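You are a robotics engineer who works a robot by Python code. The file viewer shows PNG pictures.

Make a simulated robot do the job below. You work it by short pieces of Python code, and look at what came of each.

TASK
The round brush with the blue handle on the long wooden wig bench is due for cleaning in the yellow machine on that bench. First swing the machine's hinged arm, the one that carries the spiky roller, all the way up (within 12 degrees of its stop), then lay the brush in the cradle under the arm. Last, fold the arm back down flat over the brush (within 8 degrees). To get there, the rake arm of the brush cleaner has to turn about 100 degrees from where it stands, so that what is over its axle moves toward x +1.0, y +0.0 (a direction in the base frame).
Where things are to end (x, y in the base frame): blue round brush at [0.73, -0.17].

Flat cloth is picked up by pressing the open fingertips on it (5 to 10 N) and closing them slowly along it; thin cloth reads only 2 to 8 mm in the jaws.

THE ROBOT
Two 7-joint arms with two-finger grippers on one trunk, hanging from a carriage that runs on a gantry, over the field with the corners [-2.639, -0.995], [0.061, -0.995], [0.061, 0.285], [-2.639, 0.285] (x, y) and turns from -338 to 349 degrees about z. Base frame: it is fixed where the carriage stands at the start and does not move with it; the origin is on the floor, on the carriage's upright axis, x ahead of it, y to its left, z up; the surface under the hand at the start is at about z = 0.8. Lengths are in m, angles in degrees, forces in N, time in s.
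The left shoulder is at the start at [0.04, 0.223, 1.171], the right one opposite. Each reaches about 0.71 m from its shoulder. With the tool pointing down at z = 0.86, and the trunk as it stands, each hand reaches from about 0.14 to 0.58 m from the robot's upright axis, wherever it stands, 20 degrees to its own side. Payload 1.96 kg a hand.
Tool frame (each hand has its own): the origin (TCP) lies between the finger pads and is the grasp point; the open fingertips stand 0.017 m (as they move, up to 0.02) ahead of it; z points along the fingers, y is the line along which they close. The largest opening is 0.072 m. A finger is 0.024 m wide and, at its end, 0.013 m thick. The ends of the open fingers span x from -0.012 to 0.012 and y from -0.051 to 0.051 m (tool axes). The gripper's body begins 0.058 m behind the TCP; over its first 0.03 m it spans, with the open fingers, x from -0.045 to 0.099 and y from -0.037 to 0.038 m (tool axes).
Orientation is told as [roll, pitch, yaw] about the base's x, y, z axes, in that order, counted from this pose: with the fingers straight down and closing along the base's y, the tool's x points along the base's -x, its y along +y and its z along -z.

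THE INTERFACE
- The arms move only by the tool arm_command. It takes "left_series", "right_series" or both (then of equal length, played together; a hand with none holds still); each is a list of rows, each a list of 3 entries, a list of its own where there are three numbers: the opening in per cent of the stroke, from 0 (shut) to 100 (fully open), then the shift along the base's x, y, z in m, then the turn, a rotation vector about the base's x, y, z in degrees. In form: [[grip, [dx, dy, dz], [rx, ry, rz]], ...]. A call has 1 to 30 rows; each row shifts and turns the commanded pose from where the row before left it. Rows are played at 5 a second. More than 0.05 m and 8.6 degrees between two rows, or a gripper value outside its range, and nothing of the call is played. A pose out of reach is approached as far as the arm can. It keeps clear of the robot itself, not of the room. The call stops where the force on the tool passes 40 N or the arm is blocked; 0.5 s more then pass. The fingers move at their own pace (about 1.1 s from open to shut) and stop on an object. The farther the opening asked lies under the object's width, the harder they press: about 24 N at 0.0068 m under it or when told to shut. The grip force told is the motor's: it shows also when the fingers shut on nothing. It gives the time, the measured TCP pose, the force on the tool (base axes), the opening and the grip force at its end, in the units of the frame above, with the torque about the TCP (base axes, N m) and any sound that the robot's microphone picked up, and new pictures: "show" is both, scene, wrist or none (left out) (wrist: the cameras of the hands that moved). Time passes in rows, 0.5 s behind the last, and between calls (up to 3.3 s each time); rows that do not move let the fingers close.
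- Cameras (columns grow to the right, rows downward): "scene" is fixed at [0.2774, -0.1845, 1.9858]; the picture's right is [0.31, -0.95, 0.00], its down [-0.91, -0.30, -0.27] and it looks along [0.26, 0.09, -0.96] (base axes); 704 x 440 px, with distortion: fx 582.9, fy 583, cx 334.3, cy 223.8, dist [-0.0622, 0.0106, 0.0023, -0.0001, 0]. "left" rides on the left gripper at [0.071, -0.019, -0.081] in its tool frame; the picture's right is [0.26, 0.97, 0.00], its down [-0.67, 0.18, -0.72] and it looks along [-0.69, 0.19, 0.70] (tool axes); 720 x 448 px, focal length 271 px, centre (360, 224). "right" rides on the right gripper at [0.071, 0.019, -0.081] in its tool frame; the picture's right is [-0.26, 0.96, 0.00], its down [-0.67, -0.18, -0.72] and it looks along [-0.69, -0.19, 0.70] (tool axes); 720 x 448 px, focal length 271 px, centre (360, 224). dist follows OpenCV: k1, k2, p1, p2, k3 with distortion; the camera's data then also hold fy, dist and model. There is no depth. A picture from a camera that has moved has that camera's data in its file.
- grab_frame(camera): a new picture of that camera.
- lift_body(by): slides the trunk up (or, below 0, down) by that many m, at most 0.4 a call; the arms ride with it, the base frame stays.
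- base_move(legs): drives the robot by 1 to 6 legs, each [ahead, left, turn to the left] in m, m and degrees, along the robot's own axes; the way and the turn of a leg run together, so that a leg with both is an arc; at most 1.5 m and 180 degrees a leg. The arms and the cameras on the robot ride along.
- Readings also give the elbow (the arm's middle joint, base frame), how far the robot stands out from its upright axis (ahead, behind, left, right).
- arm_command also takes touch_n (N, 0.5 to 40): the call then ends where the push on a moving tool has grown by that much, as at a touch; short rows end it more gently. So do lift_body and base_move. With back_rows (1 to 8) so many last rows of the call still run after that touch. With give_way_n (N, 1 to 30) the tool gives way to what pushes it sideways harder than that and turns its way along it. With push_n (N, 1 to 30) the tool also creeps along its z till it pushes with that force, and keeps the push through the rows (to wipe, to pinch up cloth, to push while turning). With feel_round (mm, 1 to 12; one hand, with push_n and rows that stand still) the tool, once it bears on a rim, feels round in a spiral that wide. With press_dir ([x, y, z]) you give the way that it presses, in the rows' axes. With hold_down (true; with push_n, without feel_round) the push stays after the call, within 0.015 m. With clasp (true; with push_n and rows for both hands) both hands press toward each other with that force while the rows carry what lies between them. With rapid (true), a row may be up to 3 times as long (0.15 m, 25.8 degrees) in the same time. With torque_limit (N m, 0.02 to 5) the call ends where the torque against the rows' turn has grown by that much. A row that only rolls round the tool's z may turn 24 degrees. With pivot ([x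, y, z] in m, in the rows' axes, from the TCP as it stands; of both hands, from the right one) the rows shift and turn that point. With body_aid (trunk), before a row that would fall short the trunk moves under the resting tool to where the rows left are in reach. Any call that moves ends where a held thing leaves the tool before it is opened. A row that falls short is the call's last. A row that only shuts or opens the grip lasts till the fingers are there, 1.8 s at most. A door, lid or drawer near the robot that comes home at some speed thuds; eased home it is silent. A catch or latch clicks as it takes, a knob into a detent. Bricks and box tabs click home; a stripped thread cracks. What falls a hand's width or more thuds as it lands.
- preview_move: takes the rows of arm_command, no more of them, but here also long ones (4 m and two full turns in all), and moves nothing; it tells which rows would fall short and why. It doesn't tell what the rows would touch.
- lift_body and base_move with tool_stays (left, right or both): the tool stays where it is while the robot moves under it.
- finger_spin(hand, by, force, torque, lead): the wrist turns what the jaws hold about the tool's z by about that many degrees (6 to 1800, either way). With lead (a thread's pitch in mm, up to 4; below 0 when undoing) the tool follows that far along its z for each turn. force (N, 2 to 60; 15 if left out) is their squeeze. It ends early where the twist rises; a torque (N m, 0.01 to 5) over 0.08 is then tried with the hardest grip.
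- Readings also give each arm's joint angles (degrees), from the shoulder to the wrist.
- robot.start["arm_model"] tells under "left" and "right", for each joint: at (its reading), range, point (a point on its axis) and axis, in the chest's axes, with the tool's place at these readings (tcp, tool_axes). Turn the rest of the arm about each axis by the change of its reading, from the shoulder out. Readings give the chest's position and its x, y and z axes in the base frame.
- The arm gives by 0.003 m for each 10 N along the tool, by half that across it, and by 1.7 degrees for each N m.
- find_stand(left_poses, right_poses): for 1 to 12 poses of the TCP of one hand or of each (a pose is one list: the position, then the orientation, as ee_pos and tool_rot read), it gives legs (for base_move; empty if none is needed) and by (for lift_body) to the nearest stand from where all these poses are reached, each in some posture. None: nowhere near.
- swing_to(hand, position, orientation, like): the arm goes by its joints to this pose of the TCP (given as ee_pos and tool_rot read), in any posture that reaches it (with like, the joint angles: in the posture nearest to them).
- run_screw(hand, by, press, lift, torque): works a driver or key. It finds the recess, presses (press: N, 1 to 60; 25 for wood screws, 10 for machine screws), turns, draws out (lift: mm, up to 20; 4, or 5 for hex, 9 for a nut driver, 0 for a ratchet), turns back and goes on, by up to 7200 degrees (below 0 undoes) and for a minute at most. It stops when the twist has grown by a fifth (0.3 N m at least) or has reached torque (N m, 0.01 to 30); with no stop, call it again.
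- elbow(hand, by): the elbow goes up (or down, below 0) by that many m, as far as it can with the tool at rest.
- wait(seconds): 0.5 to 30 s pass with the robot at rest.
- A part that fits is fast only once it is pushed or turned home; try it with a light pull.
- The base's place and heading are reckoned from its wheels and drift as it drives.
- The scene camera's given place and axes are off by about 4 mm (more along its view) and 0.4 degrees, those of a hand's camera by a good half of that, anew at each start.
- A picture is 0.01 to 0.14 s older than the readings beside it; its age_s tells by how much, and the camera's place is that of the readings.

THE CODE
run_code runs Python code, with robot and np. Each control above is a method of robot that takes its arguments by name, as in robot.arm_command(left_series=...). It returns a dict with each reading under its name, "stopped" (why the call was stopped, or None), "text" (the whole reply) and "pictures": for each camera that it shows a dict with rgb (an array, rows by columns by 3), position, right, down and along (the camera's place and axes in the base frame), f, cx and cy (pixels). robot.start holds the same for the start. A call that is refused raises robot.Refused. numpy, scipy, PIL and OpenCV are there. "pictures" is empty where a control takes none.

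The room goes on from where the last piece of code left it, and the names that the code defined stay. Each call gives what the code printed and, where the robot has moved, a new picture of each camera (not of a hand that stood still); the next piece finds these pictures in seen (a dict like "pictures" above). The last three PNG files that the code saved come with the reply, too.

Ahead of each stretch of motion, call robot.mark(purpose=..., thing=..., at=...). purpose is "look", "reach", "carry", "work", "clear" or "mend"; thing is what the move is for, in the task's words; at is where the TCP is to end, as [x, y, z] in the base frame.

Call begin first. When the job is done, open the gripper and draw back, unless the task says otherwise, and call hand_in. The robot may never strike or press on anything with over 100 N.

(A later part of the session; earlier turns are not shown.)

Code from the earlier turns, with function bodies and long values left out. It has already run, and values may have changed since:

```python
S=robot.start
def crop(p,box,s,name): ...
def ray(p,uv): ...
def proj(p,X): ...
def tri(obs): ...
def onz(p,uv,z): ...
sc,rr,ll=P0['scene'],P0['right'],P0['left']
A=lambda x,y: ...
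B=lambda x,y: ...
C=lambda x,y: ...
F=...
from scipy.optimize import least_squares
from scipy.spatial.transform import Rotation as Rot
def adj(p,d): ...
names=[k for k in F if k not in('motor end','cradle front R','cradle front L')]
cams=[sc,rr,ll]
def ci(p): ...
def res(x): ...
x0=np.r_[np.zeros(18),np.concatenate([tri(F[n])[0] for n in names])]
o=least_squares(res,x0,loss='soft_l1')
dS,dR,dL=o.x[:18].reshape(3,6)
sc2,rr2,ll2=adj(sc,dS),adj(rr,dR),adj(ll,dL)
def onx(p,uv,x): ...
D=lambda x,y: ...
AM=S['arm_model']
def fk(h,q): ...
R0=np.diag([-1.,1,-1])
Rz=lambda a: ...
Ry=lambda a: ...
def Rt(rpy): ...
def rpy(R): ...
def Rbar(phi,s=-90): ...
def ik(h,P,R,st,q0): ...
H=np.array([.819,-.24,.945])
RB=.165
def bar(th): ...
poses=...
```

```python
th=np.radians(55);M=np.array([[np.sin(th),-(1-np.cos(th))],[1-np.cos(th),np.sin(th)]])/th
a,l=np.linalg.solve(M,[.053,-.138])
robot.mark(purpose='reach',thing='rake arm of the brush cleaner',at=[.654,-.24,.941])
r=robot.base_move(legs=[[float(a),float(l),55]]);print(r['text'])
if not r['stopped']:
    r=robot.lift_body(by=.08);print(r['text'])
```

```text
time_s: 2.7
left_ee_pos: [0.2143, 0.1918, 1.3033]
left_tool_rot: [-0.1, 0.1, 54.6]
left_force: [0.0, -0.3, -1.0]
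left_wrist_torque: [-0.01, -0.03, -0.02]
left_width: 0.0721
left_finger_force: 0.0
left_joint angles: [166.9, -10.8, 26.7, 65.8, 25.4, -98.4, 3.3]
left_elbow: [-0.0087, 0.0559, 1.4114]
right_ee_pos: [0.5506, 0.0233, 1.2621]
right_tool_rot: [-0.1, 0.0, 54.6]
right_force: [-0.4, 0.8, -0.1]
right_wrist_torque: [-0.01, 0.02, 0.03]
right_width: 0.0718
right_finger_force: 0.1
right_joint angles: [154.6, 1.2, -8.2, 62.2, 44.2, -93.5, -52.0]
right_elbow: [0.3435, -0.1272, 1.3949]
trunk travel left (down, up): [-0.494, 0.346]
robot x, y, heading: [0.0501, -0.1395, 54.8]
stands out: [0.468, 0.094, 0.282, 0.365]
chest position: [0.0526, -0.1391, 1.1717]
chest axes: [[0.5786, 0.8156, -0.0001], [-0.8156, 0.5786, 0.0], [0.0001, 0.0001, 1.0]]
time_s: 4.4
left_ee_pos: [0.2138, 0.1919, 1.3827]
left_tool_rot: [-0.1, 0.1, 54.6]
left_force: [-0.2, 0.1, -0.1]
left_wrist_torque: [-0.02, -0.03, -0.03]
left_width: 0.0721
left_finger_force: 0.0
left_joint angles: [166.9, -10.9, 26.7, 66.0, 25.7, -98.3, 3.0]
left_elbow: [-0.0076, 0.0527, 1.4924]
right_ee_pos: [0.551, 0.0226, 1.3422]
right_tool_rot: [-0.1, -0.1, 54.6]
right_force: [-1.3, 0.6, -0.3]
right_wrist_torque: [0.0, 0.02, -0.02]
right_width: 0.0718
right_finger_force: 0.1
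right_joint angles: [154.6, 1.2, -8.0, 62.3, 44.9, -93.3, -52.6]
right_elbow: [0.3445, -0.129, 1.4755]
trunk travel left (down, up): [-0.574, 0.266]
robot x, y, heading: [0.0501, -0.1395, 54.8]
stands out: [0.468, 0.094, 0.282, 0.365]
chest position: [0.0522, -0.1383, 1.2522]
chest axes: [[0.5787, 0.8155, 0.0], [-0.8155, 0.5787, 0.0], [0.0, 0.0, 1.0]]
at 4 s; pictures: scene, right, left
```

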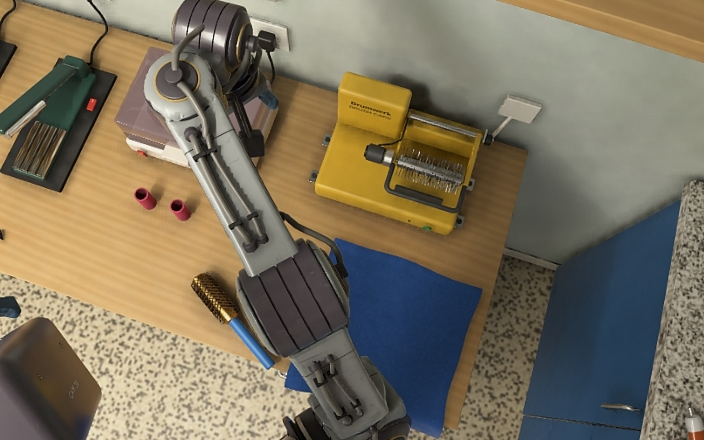

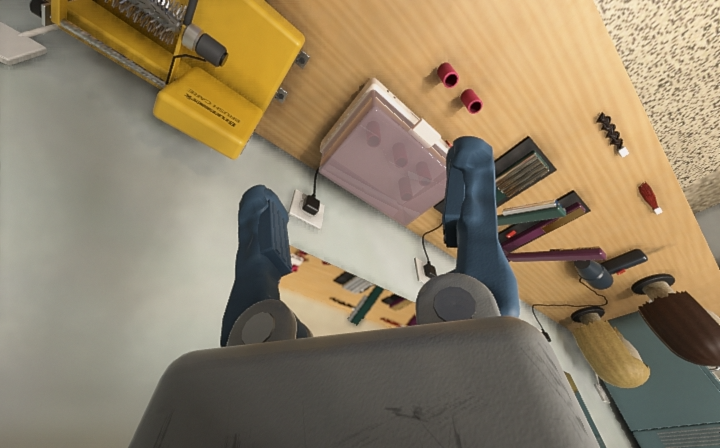

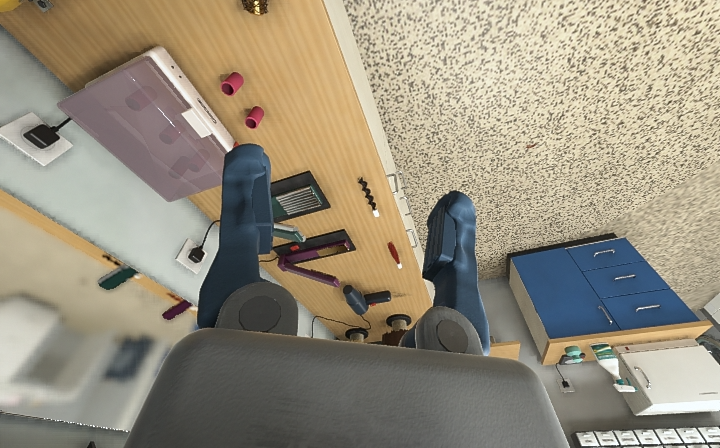

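```python
from scipy.spatial.transform import Slerp
V={'r1':seen['right'],'l1':seen['left'],'s1':seen['scene']}
cur={'P':np.array(r['right_ee_pos']),'R':Rt(r['right_tool_rot']),'g':100}
def seg(P0,Ra,g0,P1,Rb,g1,ds=.04,da=7.5,n=None):
    rv=Rot.from_matrix(Rb@Ra.T).as_rotvec(degrees=True)
    n=n or int(max(1,np.ceil(np.linalg.norm(P1-P0)/ds),np.ceil(np.linalg.norm(rv)/da)))
    return [[float(g0+(g1-g0)*(i+1)/n),list(map(float,(P1-P0)/n)),list(map(float,rv/n))] for i in range(n)]
def path(wps,start=None,**kw):
    s=start or cur;P,R,g=s['P'],s['R'],s['g'];rows=[]
    for w in wps:
        k=dict(kw);k.update(w[3] if len(w)>3 else {})
        rows+=seg(P,R,g,np.array(w[0],float),w[1],w[2],**k);P,R,g=np.array(w[0],float),w[1],w[2]
    return rows
def go(rows,**kw):
    global r
    r=robot.arm_command(right_series=rows,**kw)
    if r['stopped'] or 'give_way_n' in kw:
        cur['P']=np.array(r['right_ee_pos']);cur['R']=Rt(r['right_tool_rot'])
    else:
        for g,d,w in rows: cur['P']=cur['P']+d;cur['R']=Rot.from_rotvec(w,degrees=True).as_matrix()@cur['R']
    cur['g']=rows[-1][0]
    print('\n'.join(l for l in r['text'].split('\n') if not l.startswith(('left','chest axes','stands','trunk','robot x'))));print('cmd',cur['P'],rpy(cur['R']))
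    return r
Rpre=Rbar(32);Ppre=np.array([.595,-.24,.98])
sl=Slerp([0,1],Rot.from_matrix([cur['R'],Rpre]))
wps=[([.57,-.07,1.18],sl(.3).as_matrix(),100),([.59,-.19,1.06],sl(.75).as_matrix(),100),(Ppre,Rpre,70)]
rows=path(wps,da=8);print(len(rows))
print(robot.preview_move(right_series=rows)['text'])
ST=(.0522,-.1383,54.65,1.2522)
def sim(rows,q=None):
    q=np.array(r['right_joint angles'],float) if q is None else q;P,R=cur['P'].copy(),cur['R']
    for g,d,w in rows:
        P=P+d;R=Rot.from_rotvec(w,degrees=True).as_matrix()@R
        q,e,pts=ik('right',P,R,ST,q);print(np.round(P,3),np.round(q),round(e,1),'elb',np.round(pts[3],2),'wr',np.round(pts[5],2))
sim(rows)
long=path(wps+[(bar(0),Rbar(25),40)]+[(bar(t),Rbar(25+.2*t),0) for t in range(10,101,10)],ds=1,da=90)
print(robot.preview_move(right_series=long)['text'])
```

```text
20
every row is in reach
[0.554 0.007 1.315] [161.  10.   2.  74.  52. -78. -47.] 0.0 elb [ 0.36 -0.17  1.49] wr [ 0.55 -0.    1.49]
[ 0.557 -0.008  1.288] [166.  20.   9.  86.  54. -65. -37.] 0.0 elb [ 0.38 -0.21  1.48] wr [ 0.55 -0.03  1.46]
[ 0.56  -0.024  1.261] [170.  30.  12.  96.  56. -52. -29.] 0.0 elb [ 0.4  -0.25  1.47] wr [ 0.54 -0.05  1.43]
[ 0.564 -0.039  1.234] [170.  45.  23. 102.  69. -38. -25.] 0.0 elb [ 0.43 -0.29  1.44] wr [ 0.54 -0.08  1.4 ]
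[ 0.567 -0.055  1.207] [170.  58.  29. 109.  77. -25. -19.] 0.0 elb [ 0.46 -0.32  1.39] wr [ 0.54 -0.1   1.37]
[ 0.57 -0.07  1.18] [170.  70.  33. 116.  83. -14. -13.] 0.0 elb [ 0.48 -0.34  1.35] wr [ 0.53 -0.12  1.34]
[ 0.572 -0.083  1.167] [170.  75.  33. 119.  84.  -7.  -7.] 9.5 elb [ 0.48 -0.35  1.33] wr [ 0.53 -0.13  1.32]
[ 0.574 -0.097  1.153] [170.  78.  32. 122.  84.  -1.   1.] 21.2 elb [ 0.48 -0.35  1.31] wr [ 0.52 -0.13  1.3 ]
[ 0.577 -0.11   1.14 ] [170.  81.  30. 125.  84.   6.   9.] 32.0 elb [ 0.48 -0.35  1.3 ] wr [ 0.51 -0.13  1.28]
[ 0.579 -0.123  1.127] [170.  81.  26. 129.  84.  13.  19.] 41.5 elb [ 0.49 -0.36  1.3 ] wr [ 0.5  -0.13  1.26]
[ 0.581 -0.137  1.113] [170.  80.  21. 134.  84.  22.  33.] 48.7 elb [ 0.49 -0.35  1.3 ] wr [ 0.49 -0.14  1.24]
[ 0.583 -0.15   1.1  ] [170.  77.  13. 140.  84.  32.  50.] 52.2 elb [ 0.48 -0.35  1.31] wr [ 0.46 -0.15  1.22]
[ 0.586 -0.163  1.087] [170.  75.   5. 144.  84.  41.  63.] 51.4 elb [ 0.48 -0.35  1.32] wr [ 0.45 -0.16  1.2 ]
[ 0.588 -0.177  1.073] [170.  33. -56. 143. -19.  35.  26.] 0.0 elb [ 0.42 -0.29  1.45] wr [ 0.47 -0.23  1.19]
[ 0.59 -0.19  1.06] [151.  30. -60. 142. -42.  42.  28.] 0.0 elb [ 0.45 -0.23  1.43] wr [ 0.47 -0.24  1.17]
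[ 0.591 -0.2    1.044] [142.  33. -59. 141. -51.  50.  29.] 0.0 elb [ 0.47 -0.21  1.41] wr [ 0.46 -0.24  1.15]
[ 0.592 -0.21   1.028] [137.  38. -56. 140. -56.  58.  30.] 0.0 elb [ 0.49 -0.22  1.38] wr [ 0.46 -0.24  1.13]
[ 0.593 -0.22   1.012] [133.  45. -52. 138. -59.  64.  30.] 0.0 elb [ 0.5  -0.24  1.35] wr [ 0.45 -0.24  1.11]
[ 0.594 -0.23   0.996] [125.  47. -46. 135. -62.  70.  35.] 0.0 elb [ 0.51 -0.23  1.33] wr [ 0.45 -0.24  1.09]
[ 0.595 -0.24   0.98 ] [124.  52. -41. 132. -55.  75.  44.] 0.0 elb [ 0.51 -0.25  1.32] wr [ 0.45 -0.24  1.07]
every row is in reach
at 4 s; pictures: scene
```

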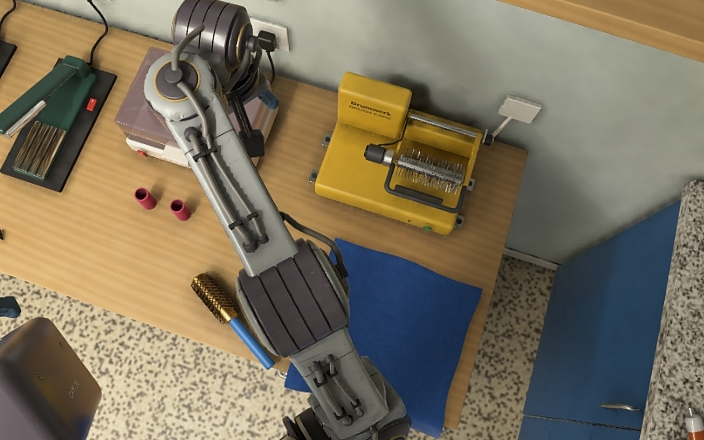

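```python
def fkw(q):
    p,R,pts=fk('right',q);Rc=Rz(ST[2]);c=np.array([ST[0],ST[1],ST[3]])
    return Rc@p+c,Rot.from_matrix(Rc@R).as_matrix(),(Rc@pts.T).T+c
Pm=np.array([.605,-.21,1.035]);Rm=Rbar(45)
qm,e,_=ik('right',Pm,Rm,ST,np.array([125,35,-35,125,0,40,95.]));print(qm,e)
q0=np.array(r['right_joint angles'],float)
N=21;wps=[]
for i in range(1,N):
    p,R,pts=fkw(q0+(qm-q0)*i/N);wps.append((p,R,100));print(p,np.round(rpy(R)),np.round(pts[5],2))
wps.append((Pm,Rm,100))
rows=path(wps,da=8.5,ds=.049);print(len(rows));print(robot.preview_move(right_series=rows)['text'])
```

```text
[139.1711  18.215  -42.2012 137.3943  -3.9817  43.0762 106.1258] 0.004371341298920639
[0.5726 0.0109 1.3224] [-5. -0. 48.] [0.56 0.02 1.49]
[ 0.5932 -0.0017  1.3022] [-9. -1. 41.] [0.57 0.02 1.47]
[ 0.6119 -0.0145  1.2824] [-12.  -4.  35.] [0.58 0.01 1.45]
[ 0.6287 -0.0274  1.2629] [-15.  -7.  29.] [0.59 0.   1.43]
[ 0.6434 -0.0402  1.2435] [-17. -10.  24.] [ 0.6  -0.01  1.41]
[ 0.656  -0.0528  1.2243] [-18. -14.  19.] [ 0.6  -0.02  1.38]
[ 0.6663 -0.0651  1.2054] [-18. -18.  14.] [ 0.6  -0.03  1.36]
[ 0.6744 -0.0772  1.1866] [-16. -22.   8.] [ 0.61 -0.04  1.34]
[ 0.6803 -0.0889  1.1682] [-14. -26.   3.] [ 0.61 -0.05  1.32]
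[ 0.6838 -0.1004  1.1503] [-10. -29.  -4.] [ 0.6  -0.06  1.3 ]
[ 0.6851 -0.1115  1.1329] [ -6. -31. -11.] [ 0.6  -0.08  1.28]
[ 0.6842 -0.1223  1.1164] [ -0. -33. -19.] [ 0.6  -0.09  1.26]
[ 0.6812 -0.1328  1.1009] [  6. -34. -27.] [ 0.59 -0.11  1.24]
[ 0.6763 -0.1431  1.0866] [ 13. -33. -36.] [ 0.58 -0.12  1.23]
[ 0.6696 -0.1531  1.0737] [ 19. -31. -45.] [ 0.57 -0.13  1.21]
[ 0.6614 -0.1629  1.0625] [ 26. -28. -53.] [ 0.56 -0.15  1.2 ]
[ 0.6519 -0.1725  1.053 ] [ 31. -24. -61.] [ 0.54 -0.16  1.19]
[ 0.6413 -0.182   1.0454] [ 36. -19. -69.] [ 0.53 -0.18  1.18]
[ 0.6298 -0.1913  1.0398] [ 40. -13. -76.] [ 0.52 -0.19  1.17]
[ 0.6176 -0.2007  1.0363] [ 43.  -7. -83.] [ 0.5  -0.2   1.16]
26
every row is in reach
at 4 s; pictures: scene
```

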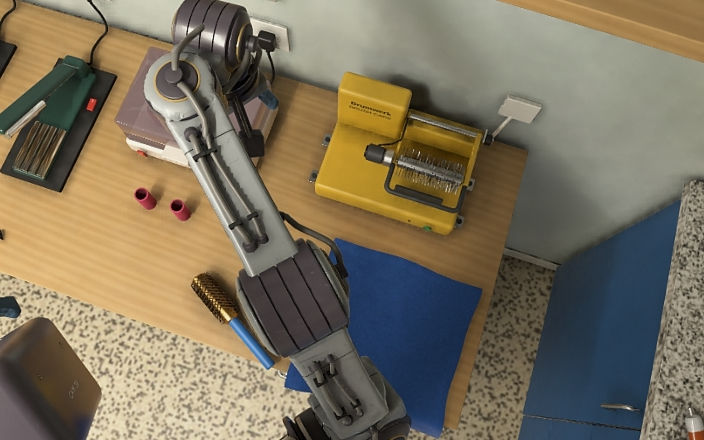

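```python
Pm=np.array([.612,-.22,1.015]);Rm=Rbar(42)
sl=Slerp([0,1],Rot.from_matrix([cur['R'],Rm]));N=19;wps=[]
for i in range(1,N+1):
    t=i/N;wps.append((cur['P']+(Pm-cur['P'])*t+np.sin(np.pi*t)*np.array([.055,0,-.02]),sl(t).as_matrix(),100-20*t))
rows=path(wps,da=8.5,ds=.049);t=robot.preview_move(right_series=rows)['text'];print(len(rows),t)
if 'every row' in t: go(rows)
```

```text
19 right hand would fall short: row 10, 11, 12, 13, 14, 15, 16, 17, 18, 19 (row 10: joint 1, 5 at its end (1 is at the shoulder); short by 0.019 m and 7.0 degrees; another posture of the arm reaches the last pose; with body_aid the robot looks for a place from which the rows are in reach)
at 4 s; pictures: scene
```

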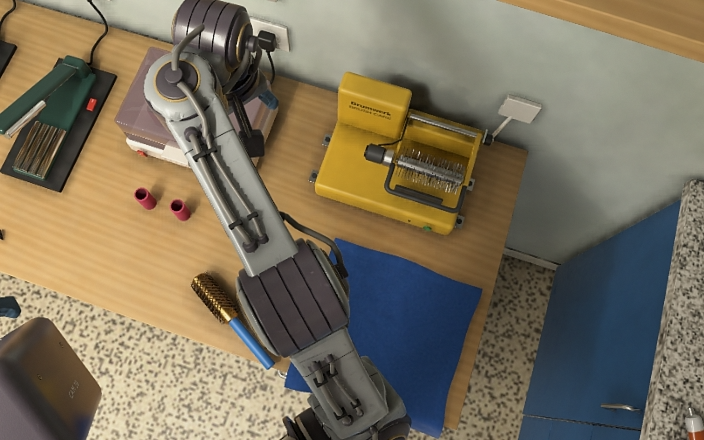

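```python
Pm=np.array([.605,-.22,1.025]);Rm=Rbar(45)
qm,e,_=ik('right',Pm,Rm,ST,np.array([125,35,-35,125,-10,40,90.]))
N=23;wps=[]
for i in range(1,N):
    p,R,pts=fkw(q0+(qm-q0)*i/N);wps.append((p,R,100))
wps.append((Pm,Rm,100))
rows=path(wps,da=8.5,ds=.049)
t=robot.preview_move(right_series=rows)['text'];print(len(rows),t,np.array([w[0] for w in wps])[-9:])
if 'every row' in t: go(rows)
```

```text
26 every row is in reach [[ 0.6796 -0.143   1.0769]
 [ 0.6735 -0.1528  1.0645]
 [ 0.6661 -0.1624  1.0535]
 [ 0.6576 -0.172   1.0442]
 [ 0.6482 -0.1815  1.0367]
 [ 0.6381 -0.191   1.0309]
 [ 0.6274 -0.2006  1.027 ]
 [ 0.6163 -0.2102  1.0251]
 [ 0.605  -0.22    1.025 ]]
time_s: 10.1
right_ee_pos: [0.6041, -0.2193, 1.0253]
right_tool_rot: [45.2, 0.2, -89.9]
right_force: [0.1, 0.3, -0.2]
right_wrist_torque: [-0.03, -0.03, -0.02]
right_width: 0.0718
right_finger_force: 0.0
right_joint angles: [154.8, 38.0, -38.7, 136.9, 12.8, 45.7, 94.7]
right_elbow: [0.4541, -0.2504, 1.4204]
right joints allow a turn about the tool's z of: [80.0, -290.0]
chest position: [0.0528, -0.1372, 1.2511]
cmd [ 0.605 -0.22   1.025] [ 45.   0. -90.]
at 10 s; pictures: scene, right
```

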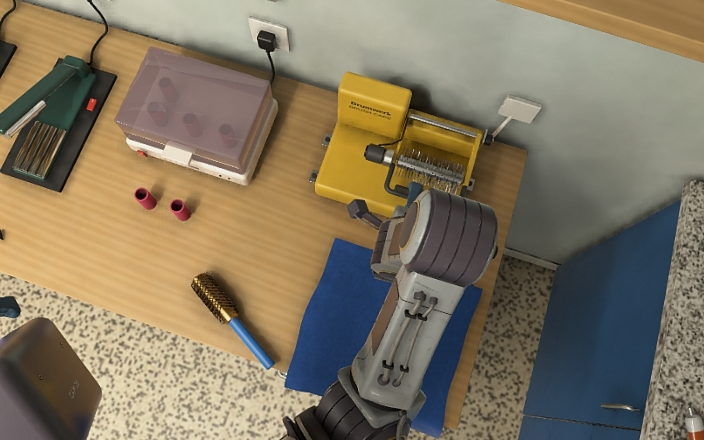

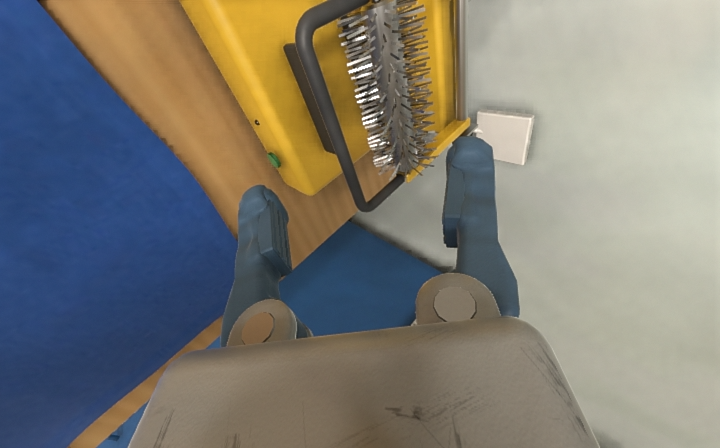

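```python
V['r2']=seen['right'];V['s2']=seen['scene']
crop(V['r2'],(240,0,550,230),4,'a.png')
crop(V['r1'],(0,0,330,170),4,'b.png')
crop(V['s2'],(160,240,320,390),7,'c.png')
XW=dict(zip(names,o.x[18:].reshape(-1,3)))
for n in names: print(n,(proj(V['r2'],XW[n])+.5-[240,0])*4,(proj(V['r1'],XW[n])+.5)*4)
```

```text
green [142.0176 651.1951] [ 613.822  -393.2853]
led [ 72.9711 503.5657] [ 731.4315 -276.8656]
bail R root [668.4997 727.4383] [ 225.4176 -283.9013]
bail L root [517.0637 -17.7397] [739.9393  85.2513]
bail R corner [509.9746 843.9392] [ 250.5568 -485.3416]
bail L corner [258.3534 143.2762] [775.1139 -67.501 ]
knob [904.0414 571.1337] [145.1345  11.9518]
axle R end [908.4937 484.1301] [238.0728  79.1127]
bolt RF [304.9177 722.1629] [ 428.0967 -413.7998]
bolt RB [490.5446 581.5937] [ 398.338  -152.2071]
bolt LF [ -706.733  -1386.1396] [1209.5654  234.2542]
bolt LB [  -64.7634 -1299.58  ] [1123.2476  378.4643]
roller R end [700.8515 694.313 ] [ 242.5454 -238.6874]
table corner [713.6561 642.19  ] [ 81.6989 -71.9744]
cloth corner [-973.1481 -161.0047] [1171.8325 -171.7649]
curler [2708.9074 3319.0584] [1815.1044  313.4125]
plug [-18484.0439 195637.7129] [1246.5947  818.0155]
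box c1 [962.5757 454.0091] [177.392  184.3963]
box c2 [956.1293 628.2559] [-64.3678  44.2345]
at 10 s; pictures: a.png, b.png, c.png
```

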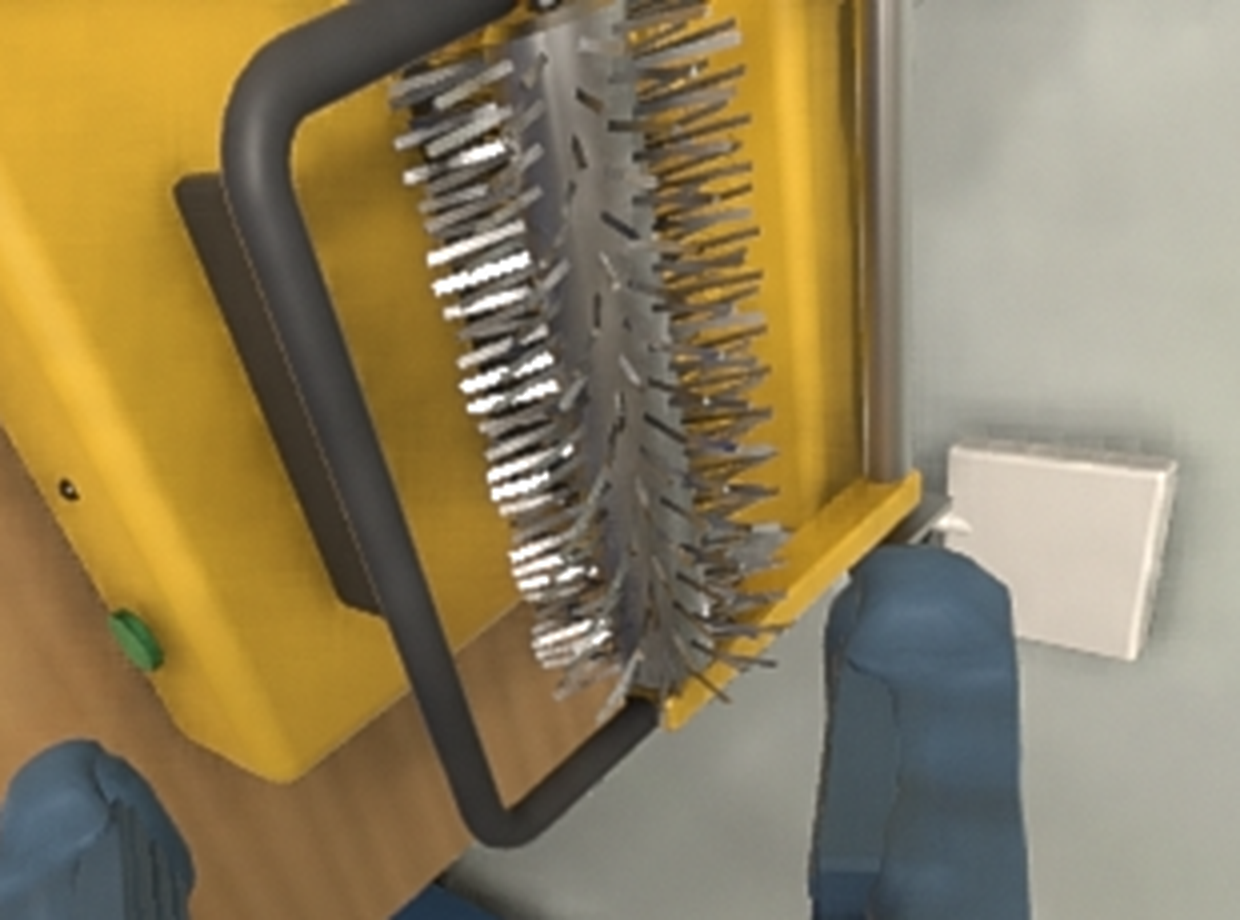

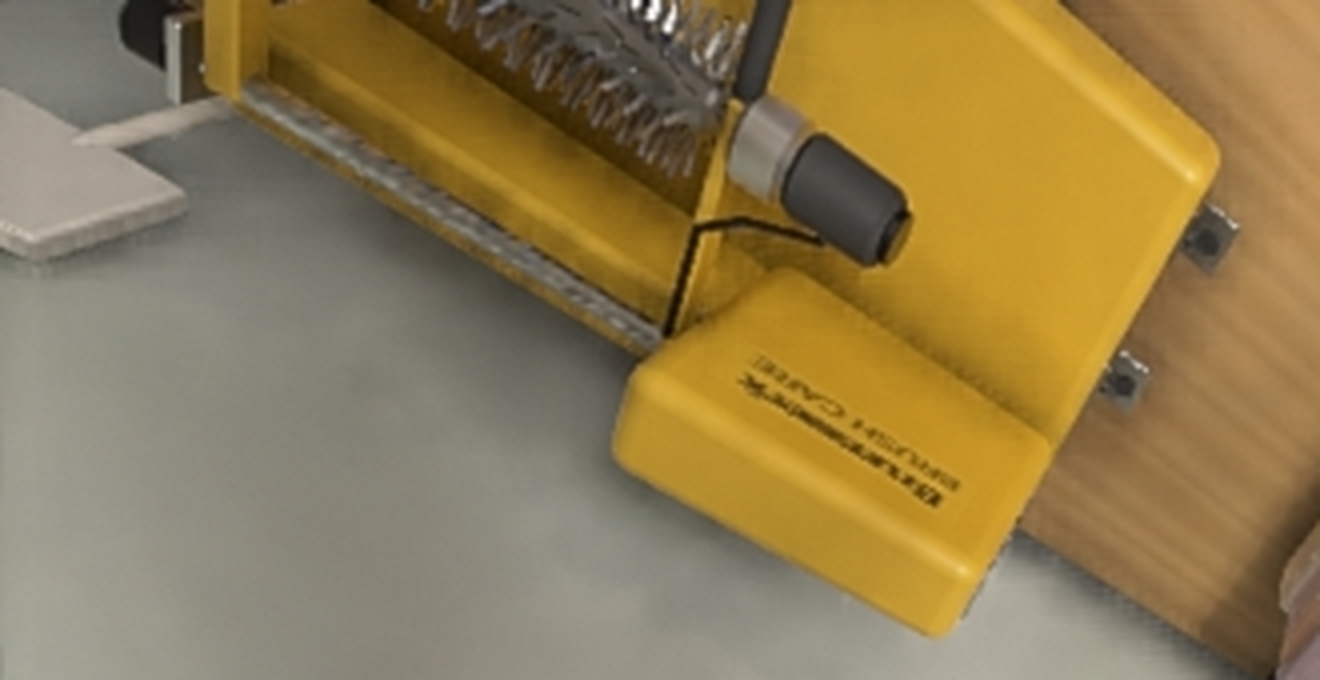

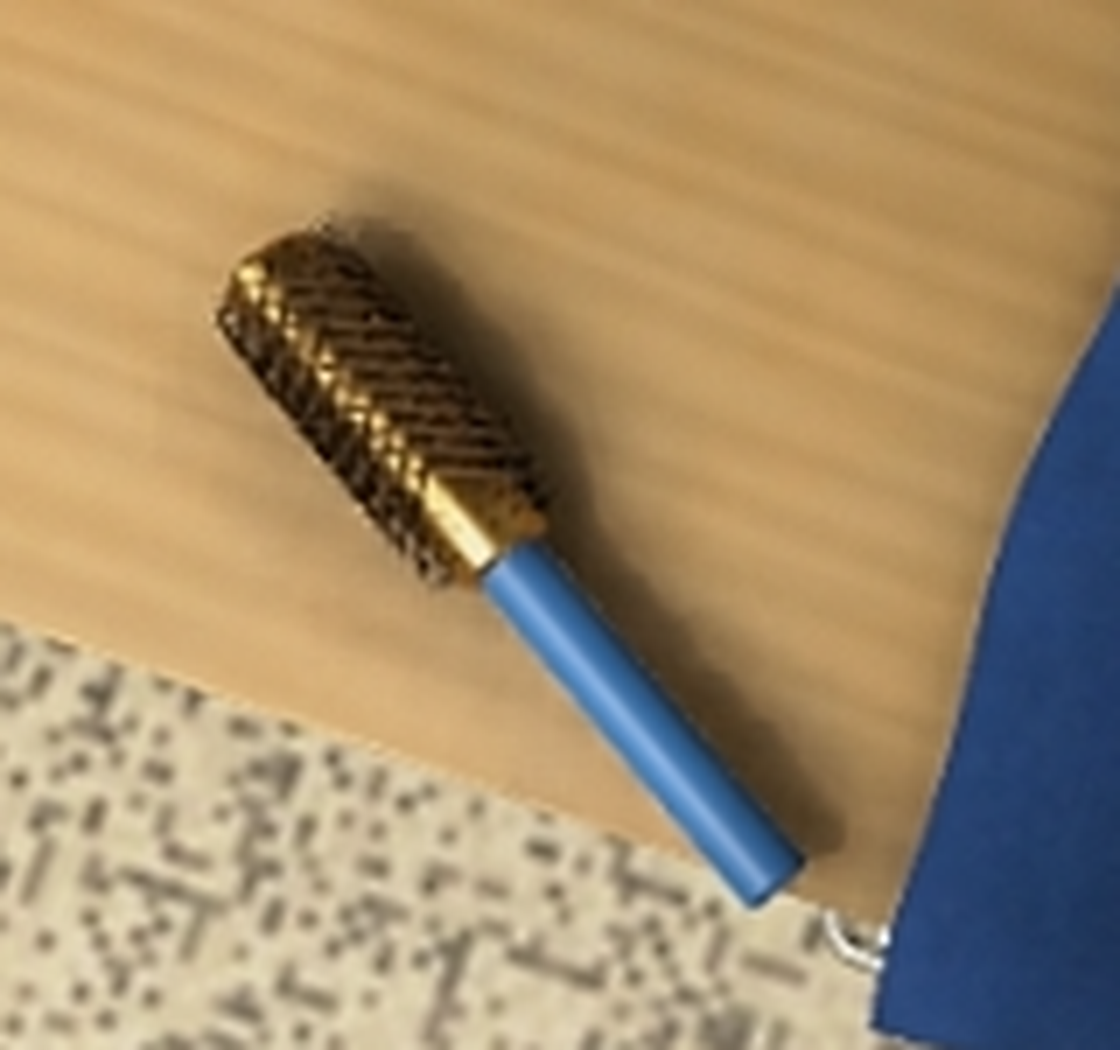

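```python
V.update(s0=sc,r0=rr,l0=ll)
key={id(sc):'s0',id(rr):'r0',id(ll):'l0'}
OB={n:[(key[id(p)],uv) for p,uv in F[n]] for n in F if n not in('motor end','roller R end','bail R corner','bail L corner','plug','curler')}
E=lambda x,y:('r2',np.array([240+x/4-.5,y/4-.5]))
G=lambda x,y:('r1',np.array([x/4-.5,y/4-.5]))
k_=lambda t:(key[id(t[0])],t[1])
OB['green'].append(E(132,641));OB['led'].append(E(68,489));OB['bail R root'].append(E(652,712))
OB['bail L root'].append(G(752,90));OB['axle R end']=[k_(A(908,401)),k_(B(297,743)),k_(C(318,600)),E(886,478),G(247,92)]
OB['bolt LF'].append(G(1207,239));OB['bolt LB'].append(G(1122,384))
OB['box c1']+=[E(950,446),G(188,194)];OB['box c2']+=[]
OB['box c3']=[E(1130,657),k_(A(1232,262)),k_(B(121,948)),k_(C(70,735))]
OB['box c4']=[E(1168,466),k_(A(1066,213)),k_(B(263,935)),k_(C(238,757)),G(35,243)]
OB['cradle front R'].append(E(338,600));OB['cradle front L'].append(E(173,183))
LN={'bar':[k_(A(520,699)),k_(A(760,769)),k_(B(280,451)),k_(B(460,413)),k_(C(250,291)),k_(C(540,350)),E(270,230),E(360,480),E(470,775)],
'axle':[k_(A(600,314)),k_(A(890,396)),k_(B(310,741)),k_(B(455,718)),k_(C(340,603)),k_(C(620,640)),E(885,20),E(885,450),G(270,104),G(640,328)],
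'roller':[k_(A(530,530)),k_(A(820,618)),E(575,70),E(632,400),E(660,620),G(600,45),G(700,108)]}
def mount(p,d):
    Rc=np.array([p['right'],p['down'],p['along']]).T
    return adj(p,np.r_[Rc@d[:3],Rc@d[3:]])
def odo(p,d):
    q=adj(p,np.r_[0,0,0,0,0,d[2]]);q['position']=Rz(np.degrees(d[2]))@p['position']+[d[0],d[1],0];return q
def BA(eq):
    pn=list(OB);ln=list(LN);vs=sorted({v for ob in list(OB.values())+list(LN.values()) for v,_ in ob if v[0]=='r'})
    n0=21+6*len(vs)
    def cams_(x):
        c={k:adj(V[k],x[:6]) for k in V if k[0]=='s'};c['l0']=odo(mount(ll,x[12:18]),x[18:21])
        for i,v in enumerate(vs):
            c[v]=adj(mount(V[v],x[6:12]),x[21+6*i:27+6*i])
        c['r0']=odo(c['r0'],x[18:21]);return c
    sg=np.r_[[.004]*3,[.007]*3,[.002]*3,[.004]*3,[.002]*3,[.004]*3,.003,.003,.006,([.0008]*3+[.002]*3)*len(vs)]
    def res(x):
        c=cams_(x);rs=list(x[:n0]/sg)
        X=x[n0:n0+3*len(pn)].reshape(-1,3);L=x[n0+3*len(pn):-1].reshape(-1,2);sl=x[-1];D=dict(zip(pn,X))
        for n in pn:
            for v,uv in OB[n]: rs+=list((proj(c[v],D[n])-uv)/.7)
        for n,(lx,lz) in zip(ln,L):
            for v,uv in LN[n]:
                a=proj(c[v],[lx-.05*sl,-.29,lz]);b=proj(c[v],[lx+.05*sl,-.19,lz]);d=(b-a)/np.linalg.norm(b-a);w=uv-a
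                rs.append((d[0]*w[1]-d[1]*w[0])/.6)
        for a,b in eq: rs.append((D[a][2]-D[b][2])/.001)
        return np.array(rs)
    x0=np.r_[np.zeros(n0),np.concatenate([tri([(V[v],uv) for v,uv in OB[n]])[0] for n in pn]),np.concatenate([L0[n] for n in ln]),0]
    o=least_squares(res,x0,loss='soft_l1',x_scale=.003);x=o.x
    print(o.cost,len(o.fun));print(x[:18].reshape(3,6),x[18:21])
    for n,X in zip(pn,x[n0:n0+3*len(pn)].reshape(-1,3)): print(n,X)
    print(dict(zip(ln,x[n0+3*len(pn):-1].reshape(-1,2))),x[-1])
    return x,cams_(x)
L0={'bar':[.655,.94],'axle':[.82,.945],'roller':[.72,.945]}
EQ=[('bolt RF','bolt LF'),('bolt RB','bolt LB'),('bolt RF','bolt RB'),('bail R root','bail L root'),('cradle front R','cradle front L')]
xb,CB=BA(EQ)
print('bar dia',np.linalg.norm(ray(CB['r2'],E(329,480)[1])[1]-ray(CB['r2'],E(386,462)[1])[1])*np.linalg.norm(onz(CB['r2'],E(360,480)[1],.94)-CB['r2']['position']))
```

```text
51.024269080282956 194
[[ 0.003  -0.0006 -0.0009 -0.0061  0.0008  0.001 ]
 [ 0.0011  0.0001 -0.0005  0.0015  0.0013  0.0006]
 [ 0.0011  0.0002  0.0012 -0.0022  0.0031  0.0014]] [0.0005 0.0003 0.0008]
green [ 0.6438 -0.2712  0.8334]
led [ 0.6488 -0.2324  0.8318]
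bail R root [ 0.7125 -0.3081  0.9433]
bail L root [ 0.7081 -0.1653  0.9435]
knob [ 0.8176 -0.3284  0.9443]
axle R end [ 0.8224 -0.3054  0.9402]
cradle front R [ 0.6927 -0.2832  0.858 ]
cradle front L [ 0.6932 -0.1849  0.8579]
bolt RF [ 0.687  -0.3337  0.81  ]
bolt RB [ 0.7756 -0.3349  0.8101]
bolt LF [ 0.6863 -0.0111  0.8101]
bolt LB [ 0.776  -0.0113  0.81  ]
table corner [ 0.8919 -0.4374  0.8063]
cloth corner [ 0.5719 -0.0962  0.8088]
box c1 [ 0.8955 -0.3357  0.9193]
box c2 [ 0.8939 -0.4026  0.9208]
box c3 [ 0.8971 -0.404   0.9844]
box c4 [ 0.8959 -0.3357  0.9861]
{'bar': array([0.6573, 0.9424]), 'axle': array([0.8219, 0.9403]), 'roller': array([0.7237, 0.9429])} -0.00016846030197879158
bar dia 0.010096985497366864
at 10 s; pictures: none, as the robot has not moved
```

```python
H=np.array([.822,-.237,.941]);RB=.165
def bar(th): t=np.radians(th+.4);return H+RB*np.array([-np.cos(t),0,np.sin(t)])
Rg=Rbar(22);Pg=bar(0)+.002*Rg[:,2]
rows=path([([.607,-.23,.985],Rbar(33),75),(Pg-.038*Rg[:,2],Rbar(24),55,dict(ds=.02)),(Pg,Rg,50,dict(ds=.014))])
t=robot.preview_move(right_series=rows+path([(bar(a),Rbar(22+.25*a),0) for a in range(10,101,10)],start=dict(P=Pg,R=Rg,g=0)))['text'];print(len(rows),t)
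robot.mark(purpose='reach',thing='rake arm of the brush cleaner',at=Pg.tolist())
if 'every row' in t: go(rows)
```

```text
7 every row is in reach
time_s: 12.2
right_ee_pos: [0.6594, -0.2364, 0.9415]
right_tool_rot: [68.2, -0.2, -90.1]
right_force: [0.6, -0.3, 0.1]
right_wrist_torque: [-0.01, -0.03, 0.0]
right_width: 0.0365
right_finger_force: 0.1
right_joint angles: [111.0, 53.1, -17.9, 112.2, -3.4, 78.0, 87.1]
right_elbow: [0.5191, -0.2352, 1.2805]
right joints allow a turn about the tool's z of: [160.0, -360.0]
chest position: [0.0528, -0.1372, 1.2511]
cmd [ 0.6589 -0.237   0.9414] [ 68.  -0. -90.]
at 12 s; pictures: scene, right
```

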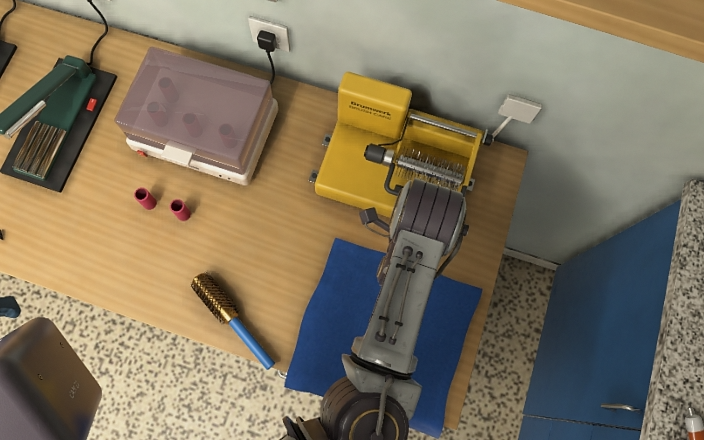

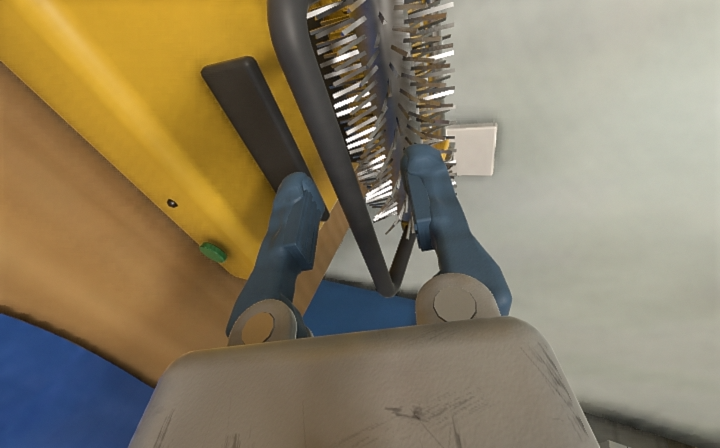

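```python
V['r3']=seen['right']
c3=mount(V['r3'],xb[6:12])
print([proj(c3,[.657,y,.942]) for y in(-.19,-.21,-.237,-.28)],proj(c3,r['right_ee_pos']))
robot.mark(purpose='work',thing='rake arm of the brush cleaner',at=bar(98).tolist())
go([[0,[0,0,0],[0,0,0]]])
phi=lambda a:22+.26*a
def arc(angs,g=0,off=.002): return path([(bar(a)+off*Rbar(phi(a))[:,2],Rbar(phi(a)),g) for a in angs])
if .005<r['right_width']<.014 and np.linalg.norm(r['right_force'])<12:
    go(arc([2,5,9,13,17,21,25,29,33,37,41,45]))
```

```text
[array([312.5832,  99.8171]), array([335.1097, 158.6043]), array([356.525 , 214.4914]), array([378.8056, 272.6367])] [357.1685 209.2091]
time_s: 13.4
right_ee_pos: [0.6596, -0.2364, 0.9411]
right_tool_rot: [68.2, -0.2, -90.0]
right_force: [-0.1, -0.9, 0.3]
right_mean force: [0.08, 0.12, -0.59]
right_wrist_torque: [-0.02, 0.01, 0.02]
right_width: 0.0031
right_finger_force: 21.5
right_joint angles: [110.9, 53.1, -17.9, 112.1, -3.5, 77.9, 87.1]
right_elbow: [0.5191, -0.2352, 1.2805]
right joints allow a turn about the tool's z of: [160.0, -360.0]
chest position: [0.0528, -0.1372, 1.2511]
cmd [ 0.6589 -0.237   0.9414] [ 68.  -0. -90.]
at 13 s; pictures: scene, right
```

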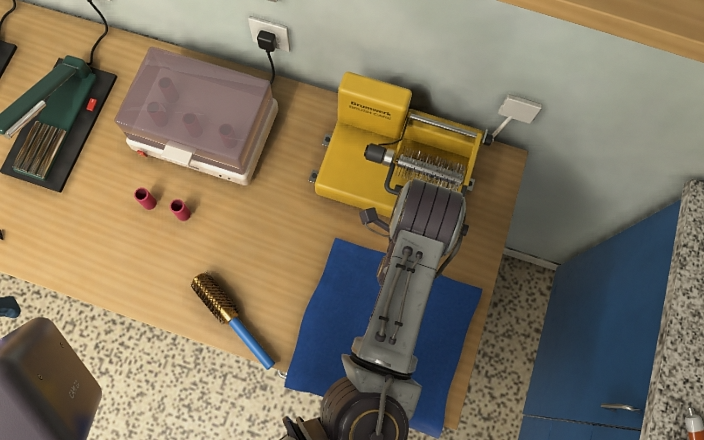

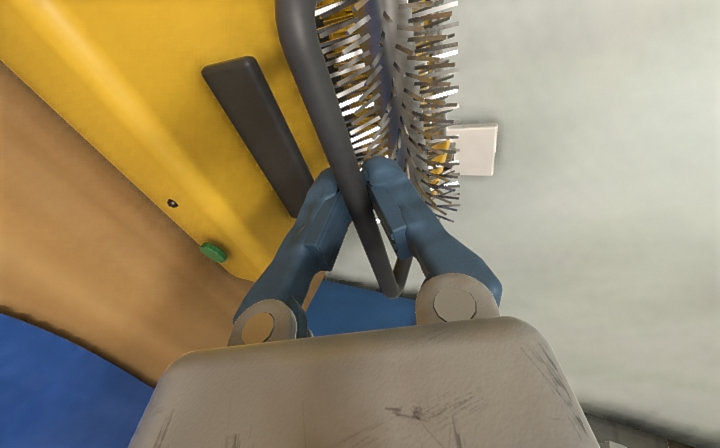

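```python
V['r4']=seen['right'];crop(V['r4'],(270,120,460,310),5,'a.png')
go(arc([2,5,9,13,17,21,25,29,33,37,41,45]))
```

```text
time_s: 16.4
right_ee_pos: [0.7104, -0.2381, 1.0553]
right_tool_rot: [56.2, 0.3, -90.1]
right_force: [7.5, -0.2, -11.1]
right_wrist_torque: [-0.02, 0.14, 0.03]
right_width: 0.0021
right_finger_force: 20.3
right_joint angles: [145.0, 34.5, -45.1, 117.5, -3.0, 41.0, 92.3]
right_elbow: [0.4676, -0.2207, 1.4084]
right joints allow a turn about the tool's z of: [90.0, -360.0]
chest position: [0.0525, -0.1383, 1.2522]
cmd [ 0.7078 -0.237   1.0574] [ 56.3  -0.  -90. ]
at 16 s; pictures: scene, right, a.png
```

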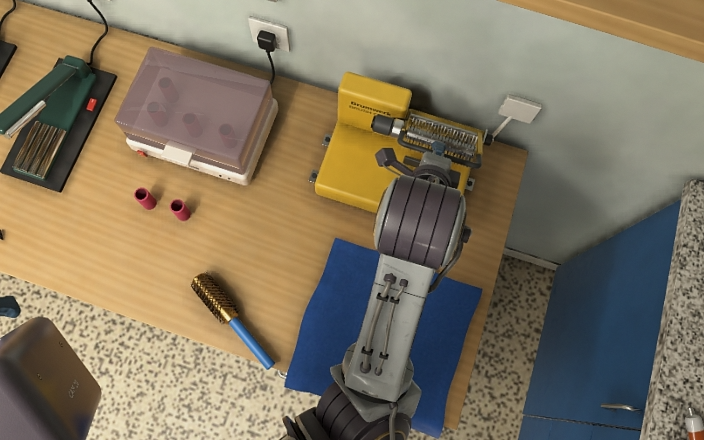

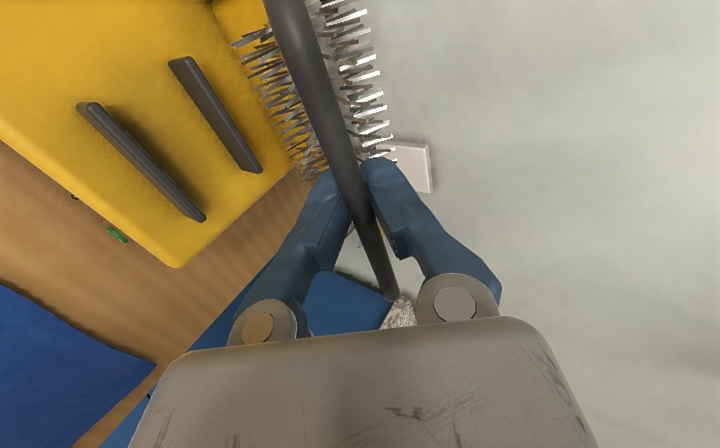

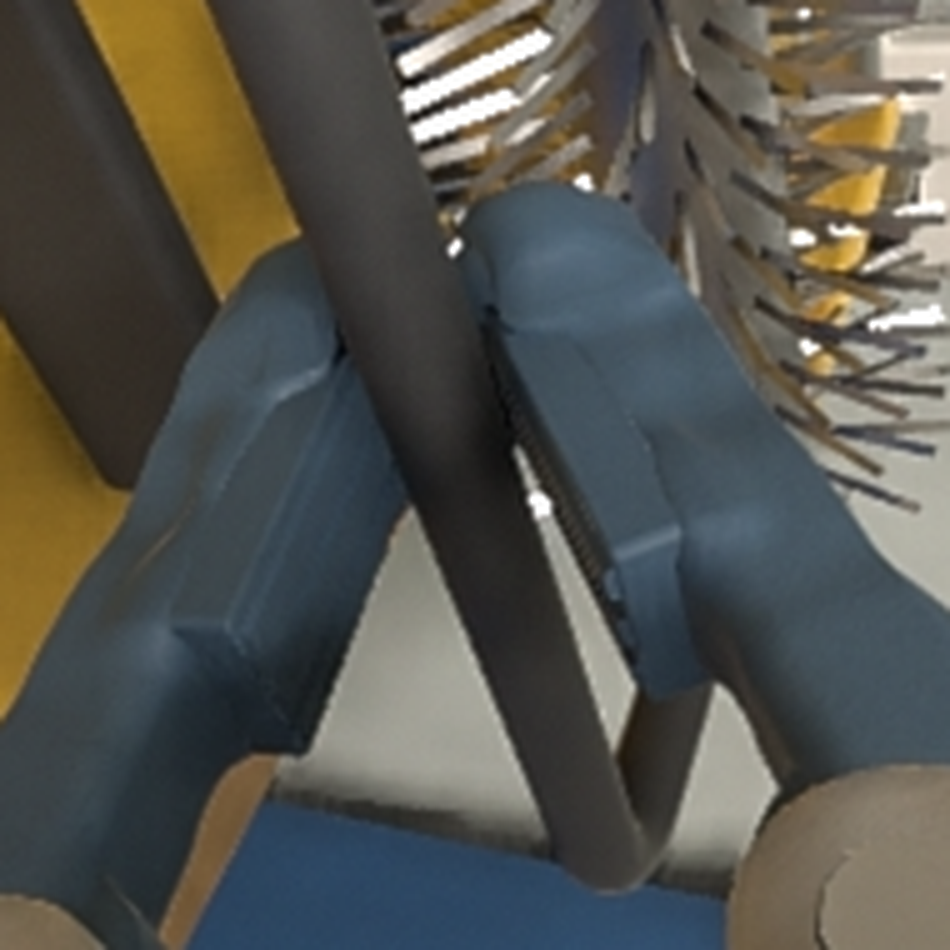

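```python
V['r5']=seen['right']
def arc2(angs,offs,g=0): return path([(bar(a)+o*Rbar(phi(a))[:,2],Rbar(phi(a)),g) for a,o in zip(angs,offs)])
an=np.linspace(49,88,10)
go(arc2(an,np.linspace(.0055,.0085,10)))
def rep():
    d=np.array(r['right_ee_pos'])-H;d[1]=0;R_=np.linalg.norm(d);u=d/R_;t=np.array([u[2],0,-u[0]]);f=np.array(r.get('right_mean force',r['right_force']))
    print('tcp ang',np.degrees(np.arctan2(u[2],-u[0])),'R',R_,'f out',f@u,'f tan',f@t)
rep()
```

```text
time_s: 19.0
right_ee_pos: [0.8213, -0.2365, 1.0993]
right_tool_rot: [45.1, 0.3, -90.1]
right_force: [0.1, -0.1, -8.4]
right_wrist_torque: [0.01, 0.02, 0.0]
right_width: 0.0
right_finger_force: 19.7
right_joint angles: [141.1, 38.6, -43.3, 80.5, -3.7, -2.0, 93.0]
right_elbow: [0.4808, -0.2256, 1.3888]
right joints allow a turn about the tool's z of: [120.0, -360.0]
chest position: [0.052, -0.1377, 1.2528]
cmd [ 0.8234 -0.237   1.0999] [ 45.12  -0.   -90.  ]
tcp ang 89.74664065543074 R 0.1583015476866856 f out -8.40036006869594 f tan 0.06285472344018983
at 19 s; pictures: scene, right
```

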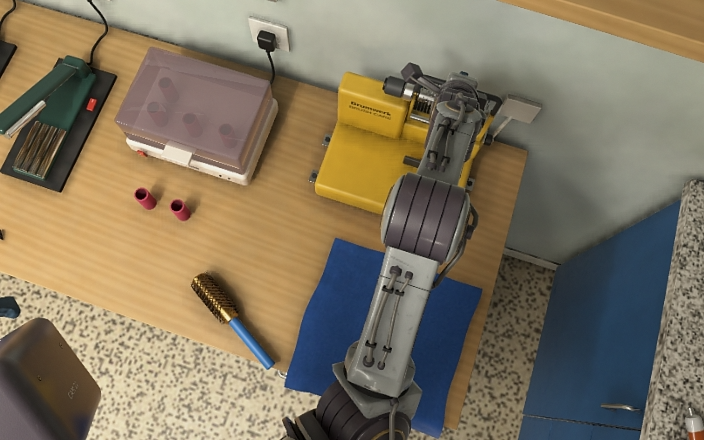

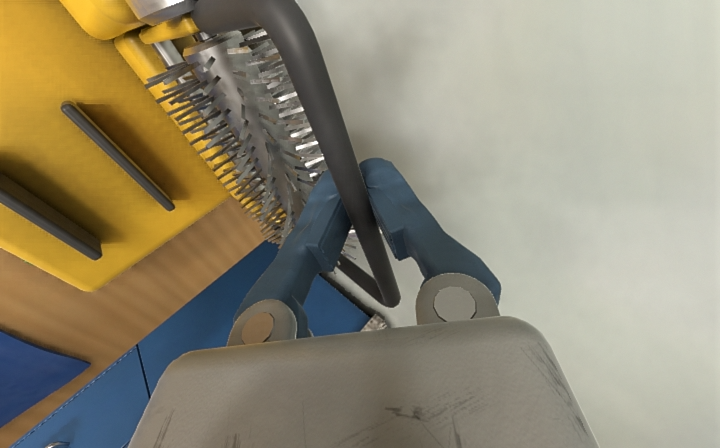

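```python
V['r6']=seen['right']
Ru=Rbar(45)
rows=path([(bar(a)+.0085*Ru[:,2]+[0,0,-.0015],Ru,0) for a in(90.5,93,95,97,98.5,100)])
go(rows,touch_n=6);rep()
```

```text
time_s: 21.2
right_ee_pos: [0.8505, -0.2365, 1.098]
right_tool_rot: [45.1, 0.3, -90.0]
right_force: [-0.3, -0.9, -4.5]
right_wrist_torque: [0.03, -0.04, -0.02]
right_width: 0.0
right_finger_force: 19.0
right_joint angles: [134.8, 42.8, -39.2, 68.3, -3.7, -7.6, 93.4]
right_elbow: [0.4954, -0.2286, 1.363]
right joints allow a turn about the tool's z of: [140.0, -360.0]
chest position: [0.0522, -0.1378, 1.2529]
stopped in row 6 (right hand): the force on the tool changed by as much as was asked; the commanded pose now lies on the row's line, as far along as the tool got
cmd [ 0.8505 -0.2365  1.098 ] [ 45.1   0.3 -90. ]
tcp ang 100.28878823501806 R 0.1595658171413917 f out -4.481222938659807 f tan 0.5085675707604285
at 21 s; pictures: scene, right
```

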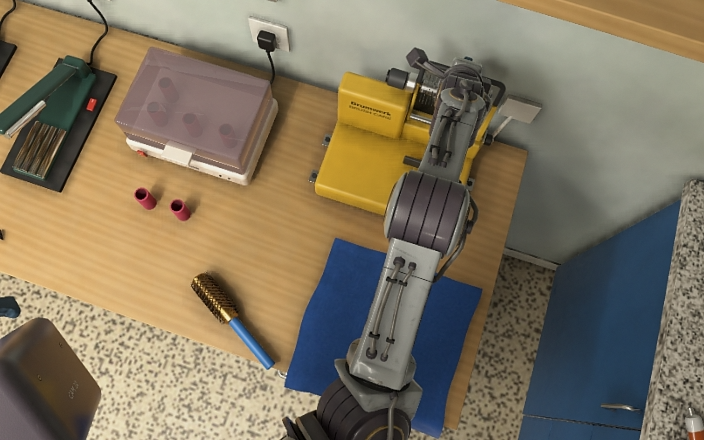

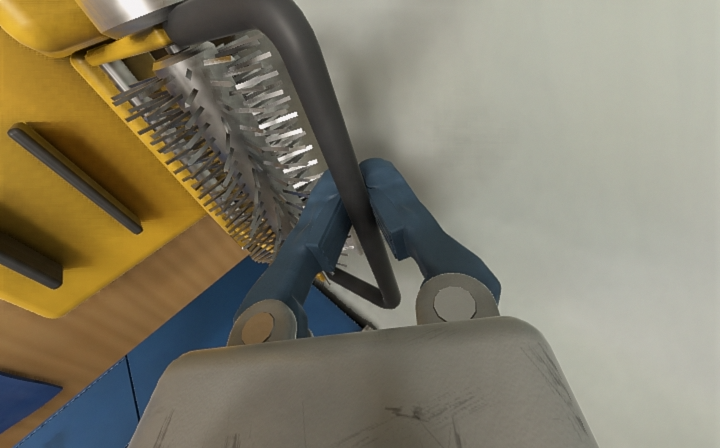

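```python
V['r7']=seen['right'];V['s7']=seen['scene'];Pup=np.array(r['right_ee_pos'])
crop(V['r5'],(50,30,290,280),4,'a.png')
crop(V['r6'],(0,70,240,310),4,'b.png')
crop(V['r3'],(140,30,380,280),4,'c.png')
```

```text
at 21 s; pictures: a.png, b.png, c.png
```

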